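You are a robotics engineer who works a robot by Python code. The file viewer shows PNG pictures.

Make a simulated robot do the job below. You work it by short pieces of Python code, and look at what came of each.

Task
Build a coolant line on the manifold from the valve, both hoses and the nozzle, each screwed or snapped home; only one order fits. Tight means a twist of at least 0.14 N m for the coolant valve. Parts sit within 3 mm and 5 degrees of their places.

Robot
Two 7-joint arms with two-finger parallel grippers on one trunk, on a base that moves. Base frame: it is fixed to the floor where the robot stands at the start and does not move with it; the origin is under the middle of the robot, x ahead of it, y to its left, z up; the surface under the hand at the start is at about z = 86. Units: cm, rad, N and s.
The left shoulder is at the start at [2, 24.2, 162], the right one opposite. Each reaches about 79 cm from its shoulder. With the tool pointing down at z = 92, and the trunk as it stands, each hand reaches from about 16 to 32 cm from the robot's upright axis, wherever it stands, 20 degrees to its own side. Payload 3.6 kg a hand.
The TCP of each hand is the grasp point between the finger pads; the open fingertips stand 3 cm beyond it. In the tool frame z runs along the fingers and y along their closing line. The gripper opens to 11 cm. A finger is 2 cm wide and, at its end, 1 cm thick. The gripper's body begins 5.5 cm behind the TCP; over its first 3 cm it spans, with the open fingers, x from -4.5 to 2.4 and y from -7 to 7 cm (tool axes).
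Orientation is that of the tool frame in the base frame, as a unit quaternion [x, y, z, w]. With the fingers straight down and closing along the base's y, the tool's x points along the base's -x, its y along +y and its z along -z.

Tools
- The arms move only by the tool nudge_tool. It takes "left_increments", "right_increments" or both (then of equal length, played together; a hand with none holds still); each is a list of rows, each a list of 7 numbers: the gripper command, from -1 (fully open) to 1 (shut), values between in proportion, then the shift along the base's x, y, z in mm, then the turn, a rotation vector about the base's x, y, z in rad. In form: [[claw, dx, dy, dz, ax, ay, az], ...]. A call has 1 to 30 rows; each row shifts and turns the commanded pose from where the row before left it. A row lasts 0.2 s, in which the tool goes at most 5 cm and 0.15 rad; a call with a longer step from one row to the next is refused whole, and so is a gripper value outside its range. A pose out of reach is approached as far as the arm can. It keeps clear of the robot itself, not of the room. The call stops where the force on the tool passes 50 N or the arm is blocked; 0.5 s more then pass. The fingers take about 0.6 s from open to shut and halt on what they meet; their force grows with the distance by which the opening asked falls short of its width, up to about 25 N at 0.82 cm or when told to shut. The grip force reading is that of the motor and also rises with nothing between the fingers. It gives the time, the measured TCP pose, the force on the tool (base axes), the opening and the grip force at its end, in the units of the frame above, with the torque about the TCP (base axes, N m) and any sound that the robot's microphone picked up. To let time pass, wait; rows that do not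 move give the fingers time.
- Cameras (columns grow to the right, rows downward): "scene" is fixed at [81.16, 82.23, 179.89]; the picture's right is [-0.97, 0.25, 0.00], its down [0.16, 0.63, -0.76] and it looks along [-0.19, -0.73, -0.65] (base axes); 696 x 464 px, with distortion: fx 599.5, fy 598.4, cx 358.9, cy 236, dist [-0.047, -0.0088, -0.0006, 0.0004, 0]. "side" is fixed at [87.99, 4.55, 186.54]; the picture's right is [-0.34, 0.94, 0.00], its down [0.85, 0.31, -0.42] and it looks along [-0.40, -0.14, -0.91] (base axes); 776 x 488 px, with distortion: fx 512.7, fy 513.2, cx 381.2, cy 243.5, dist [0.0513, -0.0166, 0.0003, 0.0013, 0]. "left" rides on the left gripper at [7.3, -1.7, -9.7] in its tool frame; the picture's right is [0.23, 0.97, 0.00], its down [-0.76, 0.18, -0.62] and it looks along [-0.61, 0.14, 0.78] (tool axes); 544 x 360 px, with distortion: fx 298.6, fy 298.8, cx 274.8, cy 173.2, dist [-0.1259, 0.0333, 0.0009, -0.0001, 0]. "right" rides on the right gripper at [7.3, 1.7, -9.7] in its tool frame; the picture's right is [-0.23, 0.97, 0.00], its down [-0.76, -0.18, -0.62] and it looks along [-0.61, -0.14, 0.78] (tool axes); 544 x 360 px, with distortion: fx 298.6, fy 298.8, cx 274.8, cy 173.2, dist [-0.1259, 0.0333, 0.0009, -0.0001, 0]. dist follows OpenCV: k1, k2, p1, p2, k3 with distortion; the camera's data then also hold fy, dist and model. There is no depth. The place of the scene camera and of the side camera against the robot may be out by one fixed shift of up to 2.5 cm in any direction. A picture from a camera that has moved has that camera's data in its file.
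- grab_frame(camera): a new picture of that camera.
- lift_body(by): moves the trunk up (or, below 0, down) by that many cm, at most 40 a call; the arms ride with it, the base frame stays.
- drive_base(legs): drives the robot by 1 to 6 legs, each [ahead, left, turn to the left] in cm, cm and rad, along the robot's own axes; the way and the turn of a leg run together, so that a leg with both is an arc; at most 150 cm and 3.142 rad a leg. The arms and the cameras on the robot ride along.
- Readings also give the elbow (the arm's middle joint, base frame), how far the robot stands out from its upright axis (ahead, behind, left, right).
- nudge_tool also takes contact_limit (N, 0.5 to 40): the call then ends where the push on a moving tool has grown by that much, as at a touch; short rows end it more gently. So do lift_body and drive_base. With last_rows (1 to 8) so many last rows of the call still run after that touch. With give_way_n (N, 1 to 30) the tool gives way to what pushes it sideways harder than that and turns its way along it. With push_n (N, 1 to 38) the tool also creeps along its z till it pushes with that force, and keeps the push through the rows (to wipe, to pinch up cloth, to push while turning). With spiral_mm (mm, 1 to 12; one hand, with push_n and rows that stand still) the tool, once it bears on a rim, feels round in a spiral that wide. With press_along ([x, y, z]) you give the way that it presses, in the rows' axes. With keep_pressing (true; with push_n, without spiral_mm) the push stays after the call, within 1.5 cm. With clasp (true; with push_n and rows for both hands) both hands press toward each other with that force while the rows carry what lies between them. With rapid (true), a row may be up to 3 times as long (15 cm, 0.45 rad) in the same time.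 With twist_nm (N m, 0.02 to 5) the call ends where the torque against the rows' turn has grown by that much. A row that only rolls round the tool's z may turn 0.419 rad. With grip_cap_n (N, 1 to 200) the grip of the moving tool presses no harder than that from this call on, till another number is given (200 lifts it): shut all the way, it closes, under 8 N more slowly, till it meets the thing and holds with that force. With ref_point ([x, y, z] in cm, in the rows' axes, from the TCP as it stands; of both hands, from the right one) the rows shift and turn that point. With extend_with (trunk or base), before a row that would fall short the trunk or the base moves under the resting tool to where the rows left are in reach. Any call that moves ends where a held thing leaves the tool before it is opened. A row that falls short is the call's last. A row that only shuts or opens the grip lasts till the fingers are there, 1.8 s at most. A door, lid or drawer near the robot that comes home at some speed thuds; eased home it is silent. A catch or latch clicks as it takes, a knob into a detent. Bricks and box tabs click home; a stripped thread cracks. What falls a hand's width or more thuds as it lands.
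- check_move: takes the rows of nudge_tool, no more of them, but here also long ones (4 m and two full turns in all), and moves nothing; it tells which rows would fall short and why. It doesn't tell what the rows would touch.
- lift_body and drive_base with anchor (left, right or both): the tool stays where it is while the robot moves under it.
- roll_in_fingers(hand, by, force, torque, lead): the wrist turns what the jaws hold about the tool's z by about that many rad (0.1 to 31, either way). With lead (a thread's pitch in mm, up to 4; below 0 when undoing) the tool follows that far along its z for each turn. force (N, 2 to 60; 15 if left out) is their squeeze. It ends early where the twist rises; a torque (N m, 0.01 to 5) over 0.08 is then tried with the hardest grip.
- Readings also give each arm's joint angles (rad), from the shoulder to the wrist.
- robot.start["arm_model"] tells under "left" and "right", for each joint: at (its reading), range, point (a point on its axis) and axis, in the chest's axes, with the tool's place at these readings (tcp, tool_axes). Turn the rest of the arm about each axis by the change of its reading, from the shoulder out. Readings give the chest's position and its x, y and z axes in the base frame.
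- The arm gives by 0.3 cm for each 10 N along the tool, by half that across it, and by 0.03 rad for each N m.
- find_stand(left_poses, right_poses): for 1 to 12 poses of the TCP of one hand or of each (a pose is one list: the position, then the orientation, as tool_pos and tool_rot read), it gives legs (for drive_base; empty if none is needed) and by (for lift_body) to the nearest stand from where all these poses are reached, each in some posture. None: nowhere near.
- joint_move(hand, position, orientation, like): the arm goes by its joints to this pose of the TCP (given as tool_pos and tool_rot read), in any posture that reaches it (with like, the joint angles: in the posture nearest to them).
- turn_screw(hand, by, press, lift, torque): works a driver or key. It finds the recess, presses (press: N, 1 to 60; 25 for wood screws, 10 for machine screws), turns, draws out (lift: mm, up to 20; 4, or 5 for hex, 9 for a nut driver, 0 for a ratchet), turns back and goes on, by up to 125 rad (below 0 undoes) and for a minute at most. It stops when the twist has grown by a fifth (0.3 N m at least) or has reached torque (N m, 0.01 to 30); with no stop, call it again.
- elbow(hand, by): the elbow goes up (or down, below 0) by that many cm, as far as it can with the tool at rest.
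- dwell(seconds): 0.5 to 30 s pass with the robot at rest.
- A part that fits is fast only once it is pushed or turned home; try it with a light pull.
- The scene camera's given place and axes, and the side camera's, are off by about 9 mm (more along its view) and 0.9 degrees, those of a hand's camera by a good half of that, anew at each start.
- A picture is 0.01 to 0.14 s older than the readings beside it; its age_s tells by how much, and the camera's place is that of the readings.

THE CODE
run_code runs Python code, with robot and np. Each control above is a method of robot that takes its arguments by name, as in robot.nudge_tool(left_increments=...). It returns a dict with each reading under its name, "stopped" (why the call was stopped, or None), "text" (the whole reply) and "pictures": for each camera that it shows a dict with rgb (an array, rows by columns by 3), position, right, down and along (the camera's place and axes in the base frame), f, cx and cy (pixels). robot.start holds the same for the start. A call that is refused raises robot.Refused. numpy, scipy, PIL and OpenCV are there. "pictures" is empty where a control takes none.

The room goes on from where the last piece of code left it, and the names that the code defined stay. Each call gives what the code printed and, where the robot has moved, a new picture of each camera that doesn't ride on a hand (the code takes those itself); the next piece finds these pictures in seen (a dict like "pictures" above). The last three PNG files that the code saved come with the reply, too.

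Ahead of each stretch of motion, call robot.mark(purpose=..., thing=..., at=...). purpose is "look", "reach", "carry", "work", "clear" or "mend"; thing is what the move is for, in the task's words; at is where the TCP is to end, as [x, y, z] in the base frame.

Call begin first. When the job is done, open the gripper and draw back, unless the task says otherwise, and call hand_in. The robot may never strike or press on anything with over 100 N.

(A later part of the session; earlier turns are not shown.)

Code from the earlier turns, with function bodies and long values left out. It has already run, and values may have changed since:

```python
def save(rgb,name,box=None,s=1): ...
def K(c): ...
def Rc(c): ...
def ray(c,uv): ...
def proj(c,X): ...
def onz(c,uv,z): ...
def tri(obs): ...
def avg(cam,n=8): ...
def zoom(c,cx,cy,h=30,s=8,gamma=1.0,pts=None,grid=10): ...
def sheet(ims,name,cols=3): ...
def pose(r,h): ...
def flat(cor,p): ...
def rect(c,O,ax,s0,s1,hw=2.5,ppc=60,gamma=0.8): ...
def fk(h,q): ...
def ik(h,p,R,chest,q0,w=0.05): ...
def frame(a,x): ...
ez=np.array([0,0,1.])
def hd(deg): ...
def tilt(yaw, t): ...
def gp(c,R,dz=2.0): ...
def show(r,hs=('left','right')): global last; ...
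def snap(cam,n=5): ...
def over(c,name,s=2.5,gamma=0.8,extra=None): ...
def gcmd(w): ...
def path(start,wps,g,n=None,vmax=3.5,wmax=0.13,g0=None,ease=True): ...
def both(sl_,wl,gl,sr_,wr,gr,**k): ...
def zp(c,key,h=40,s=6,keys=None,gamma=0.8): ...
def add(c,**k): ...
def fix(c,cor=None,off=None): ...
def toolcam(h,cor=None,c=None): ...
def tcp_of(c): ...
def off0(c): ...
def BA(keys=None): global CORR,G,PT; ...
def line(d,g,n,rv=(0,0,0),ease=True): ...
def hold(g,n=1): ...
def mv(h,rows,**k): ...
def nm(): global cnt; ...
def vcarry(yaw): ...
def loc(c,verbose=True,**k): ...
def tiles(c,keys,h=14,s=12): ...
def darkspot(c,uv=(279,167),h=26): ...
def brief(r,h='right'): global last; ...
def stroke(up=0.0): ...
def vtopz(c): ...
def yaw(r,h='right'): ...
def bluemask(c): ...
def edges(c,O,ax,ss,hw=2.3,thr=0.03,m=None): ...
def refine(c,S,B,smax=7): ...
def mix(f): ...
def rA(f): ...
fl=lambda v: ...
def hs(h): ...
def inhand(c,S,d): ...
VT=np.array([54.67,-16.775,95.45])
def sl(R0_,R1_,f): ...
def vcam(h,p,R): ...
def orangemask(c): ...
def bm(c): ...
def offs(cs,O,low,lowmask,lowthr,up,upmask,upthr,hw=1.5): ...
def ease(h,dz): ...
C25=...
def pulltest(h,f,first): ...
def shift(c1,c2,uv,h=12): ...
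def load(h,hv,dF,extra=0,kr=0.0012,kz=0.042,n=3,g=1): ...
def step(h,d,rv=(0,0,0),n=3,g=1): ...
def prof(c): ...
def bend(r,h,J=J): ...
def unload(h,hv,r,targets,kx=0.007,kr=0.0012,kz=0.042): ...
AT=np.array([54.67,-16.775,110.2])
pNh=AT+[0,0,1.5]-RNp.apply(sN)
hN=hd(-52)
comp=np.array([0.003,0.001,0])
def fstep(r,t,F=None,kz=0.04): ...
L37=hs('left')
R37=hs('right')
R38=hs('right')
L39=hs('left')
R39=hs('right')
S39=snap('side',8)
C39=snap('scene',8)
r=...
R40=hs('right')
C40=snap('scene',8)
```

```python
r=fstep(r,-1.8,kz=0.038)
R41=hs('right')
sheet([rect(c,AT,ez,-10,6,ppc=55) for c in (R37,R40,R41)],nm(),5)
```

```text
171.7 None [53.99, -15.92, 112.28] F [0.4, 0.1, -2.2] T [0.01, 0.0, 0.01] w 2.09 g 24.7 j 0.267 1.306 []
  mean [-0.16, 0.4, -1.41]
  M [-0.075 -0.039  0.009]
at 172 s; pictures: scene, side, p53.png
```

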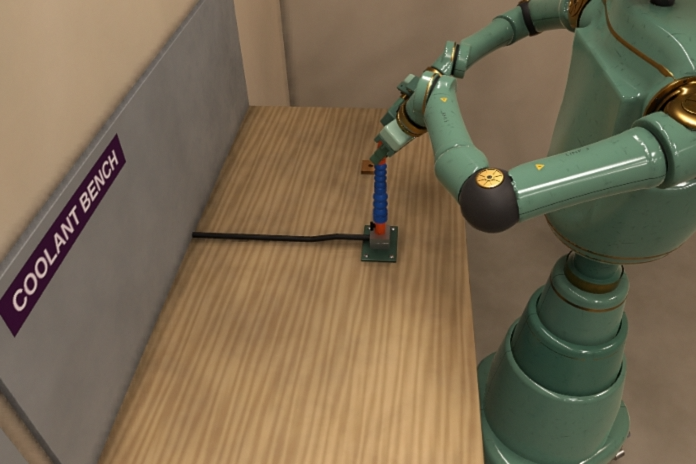

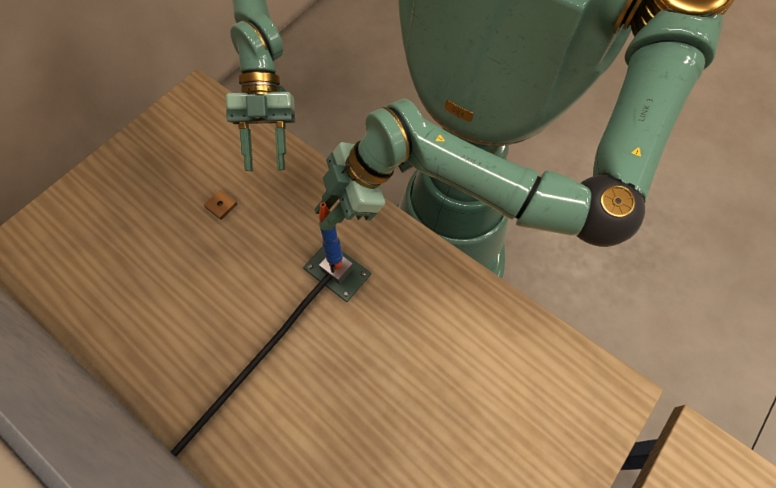

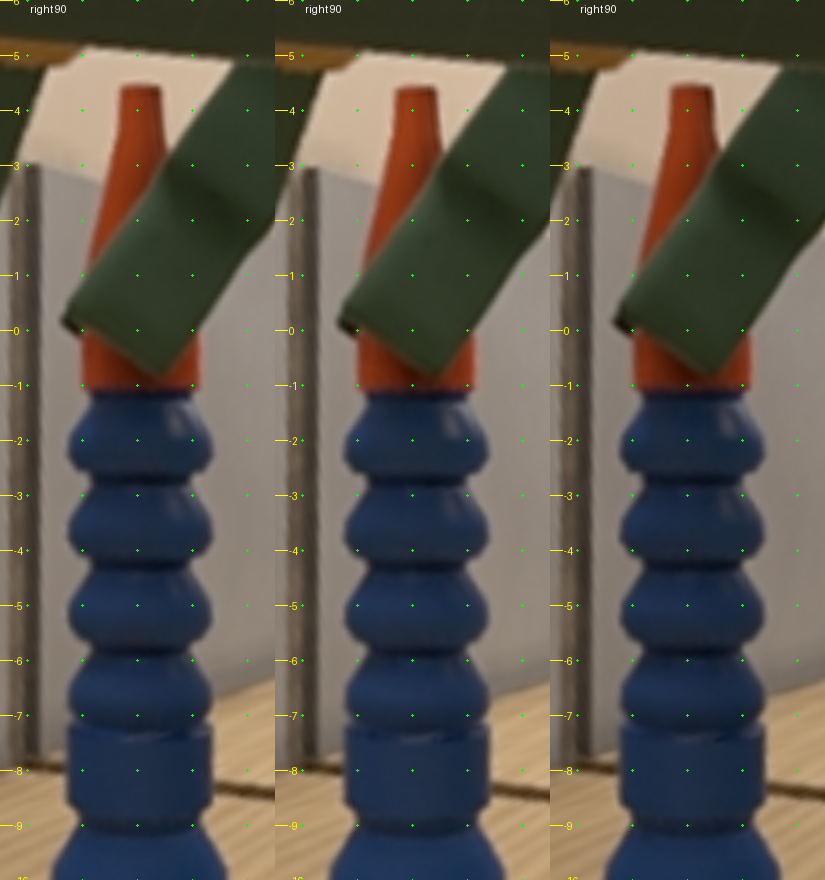

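```python
pl,Rl=pose(last,'left'); g=gcmd(6); d=-7*hN+np.array([0,0,4.5])
rows=hold(g,3)+path((pl,Rl),[(pl+d*0.75,Rl),(pl+d+[1.5,7,0],Rl)],g,n=8)
t=robot.check_move(left_increments=rows)['text']; print(t)
if 'every row' in t:
    robot.mark(purpose='clear',thing='nozzle',at=fl(pl+d+[1.5,7,0]))
    r=show(robot.nudge_tool(left_increments=rows))
L42=hs('left');R42=hs('right');S42=snap('side',8);C42=snap('scene',8)
sheet([rect(c,VT,ez,-8,22,ppc=33) for c in (R41,R42,L42,C42,C25,S42)],nm(),6)
for c in (R42,L42,C42): print(c['name'],edges(c,VT,ez,[-1.2,0.6,2.6,4.6,8,9.6,11.1,12.6])[0].T,sep='\n')
```

```text
every row is in reach
t 174.5 stopped None
  left [51.11, -3.46, 116.73] [0.418, 0.858, -0.131, 0.268] F [-0.2, -0.2, -0.1] T [-0.01, -0.01, 0.01] w 6.01 g 0.1 q [1.433, 0.67, -1.433, 2.229, 1.447, -1.543, 1.377] el [48.0, 33.77, 129.68]
  right [45.93, -32.32, 108.57] [-0.165, 0.858, 0.093, 0.478] F [0.5, -0.2, -0.7] T [0.0, 0.02, 0.01] w 4.61 g 0.1 q [0.288, 1.166, -0.623, 2.208, 0.897, -0.639, 0.538] el [5.5, -52.14, 120.79]
   left joints allow a turn about the tool's z of [4.363, -1.571]
   stops so far 1
  chest [10.7, 0.37, 134.0] [9.19, 0.97, -0.245]
right
[[ 2.6    4.6    8.     9.6   11.1   12.6  ]
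 [-1.19   0.095  0.075  0.095  0.105  0.105]
 [ 0.52   3.09   2.55   2.57   2.59   2.61 ]]
left
[[ 0.6    2.6    4.6    8.     9.6   11.1   12.6  ]
 [ 0.01   0.01  -0.01  -0.005 -0.01  -0.02   0.905]
 [ 3.04   3.04   3.08   2.47   2.48   2.5    0.65 ]]
scene
[[-1.2    0.6    2.6    4.6    8.     9.6   11.1   12.6  ]
 [-0.05  -0.045 -0.065 -0.075 -0.055 -0.035 -0.06  -0.085]
 [ 3.04   3.05   3.01   3.05   2.47   2.45   2.44   2.51 ]]
at 175 s; pictures: scene, side, p54.png
```

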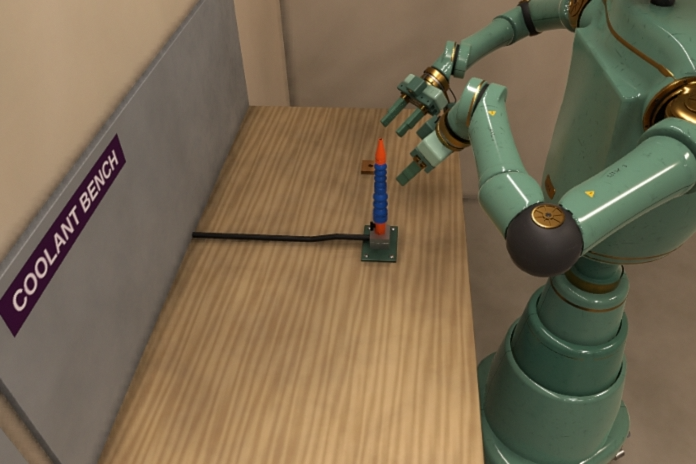

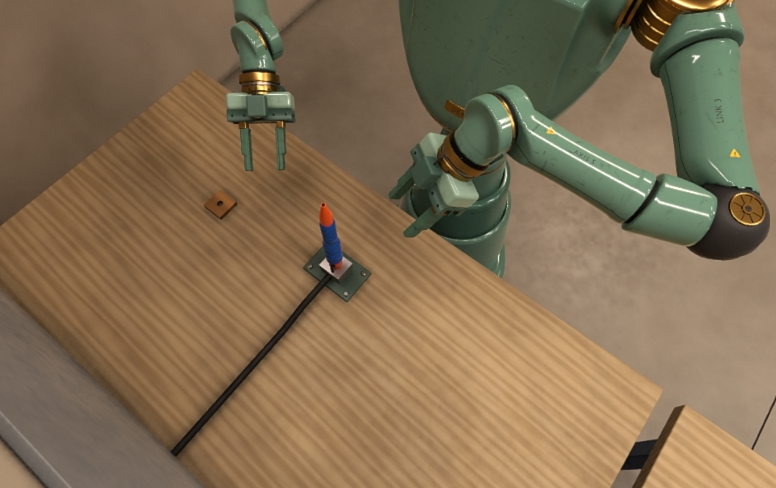

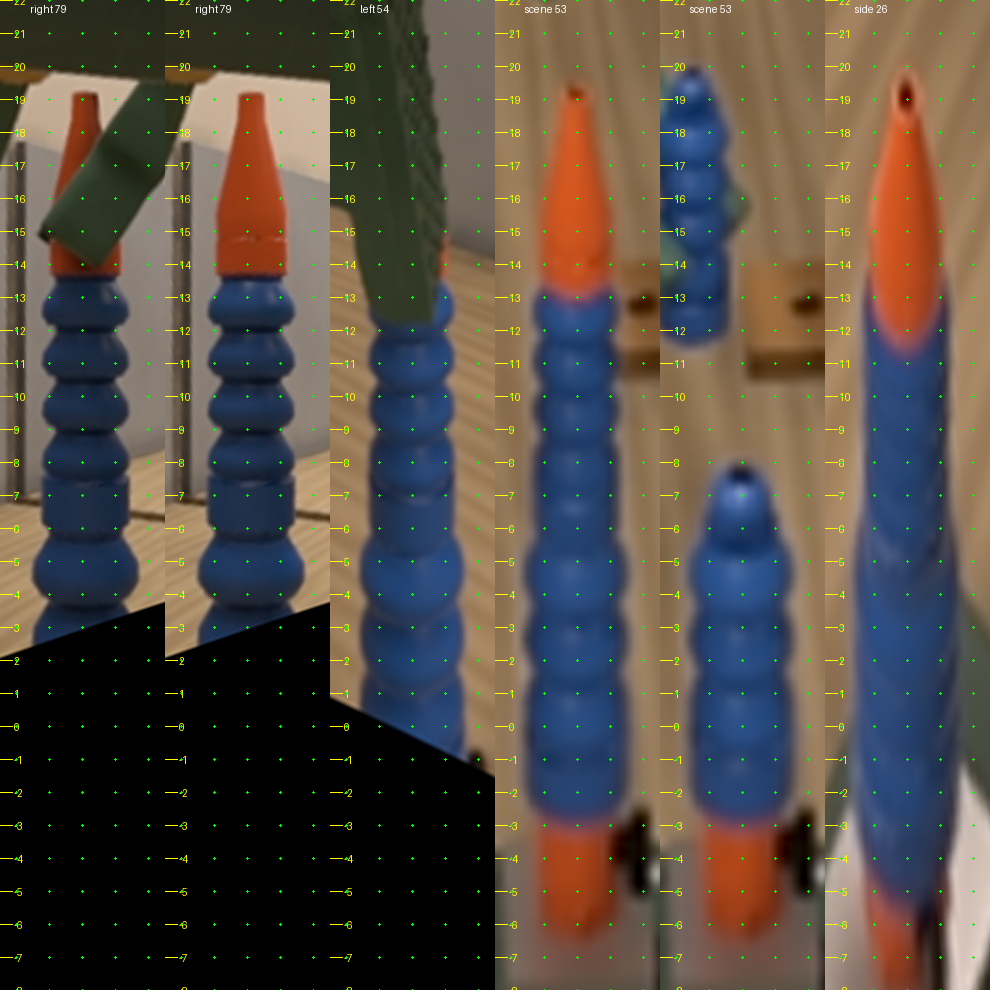

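Request:
hand_in()

```text
Handed in.
```

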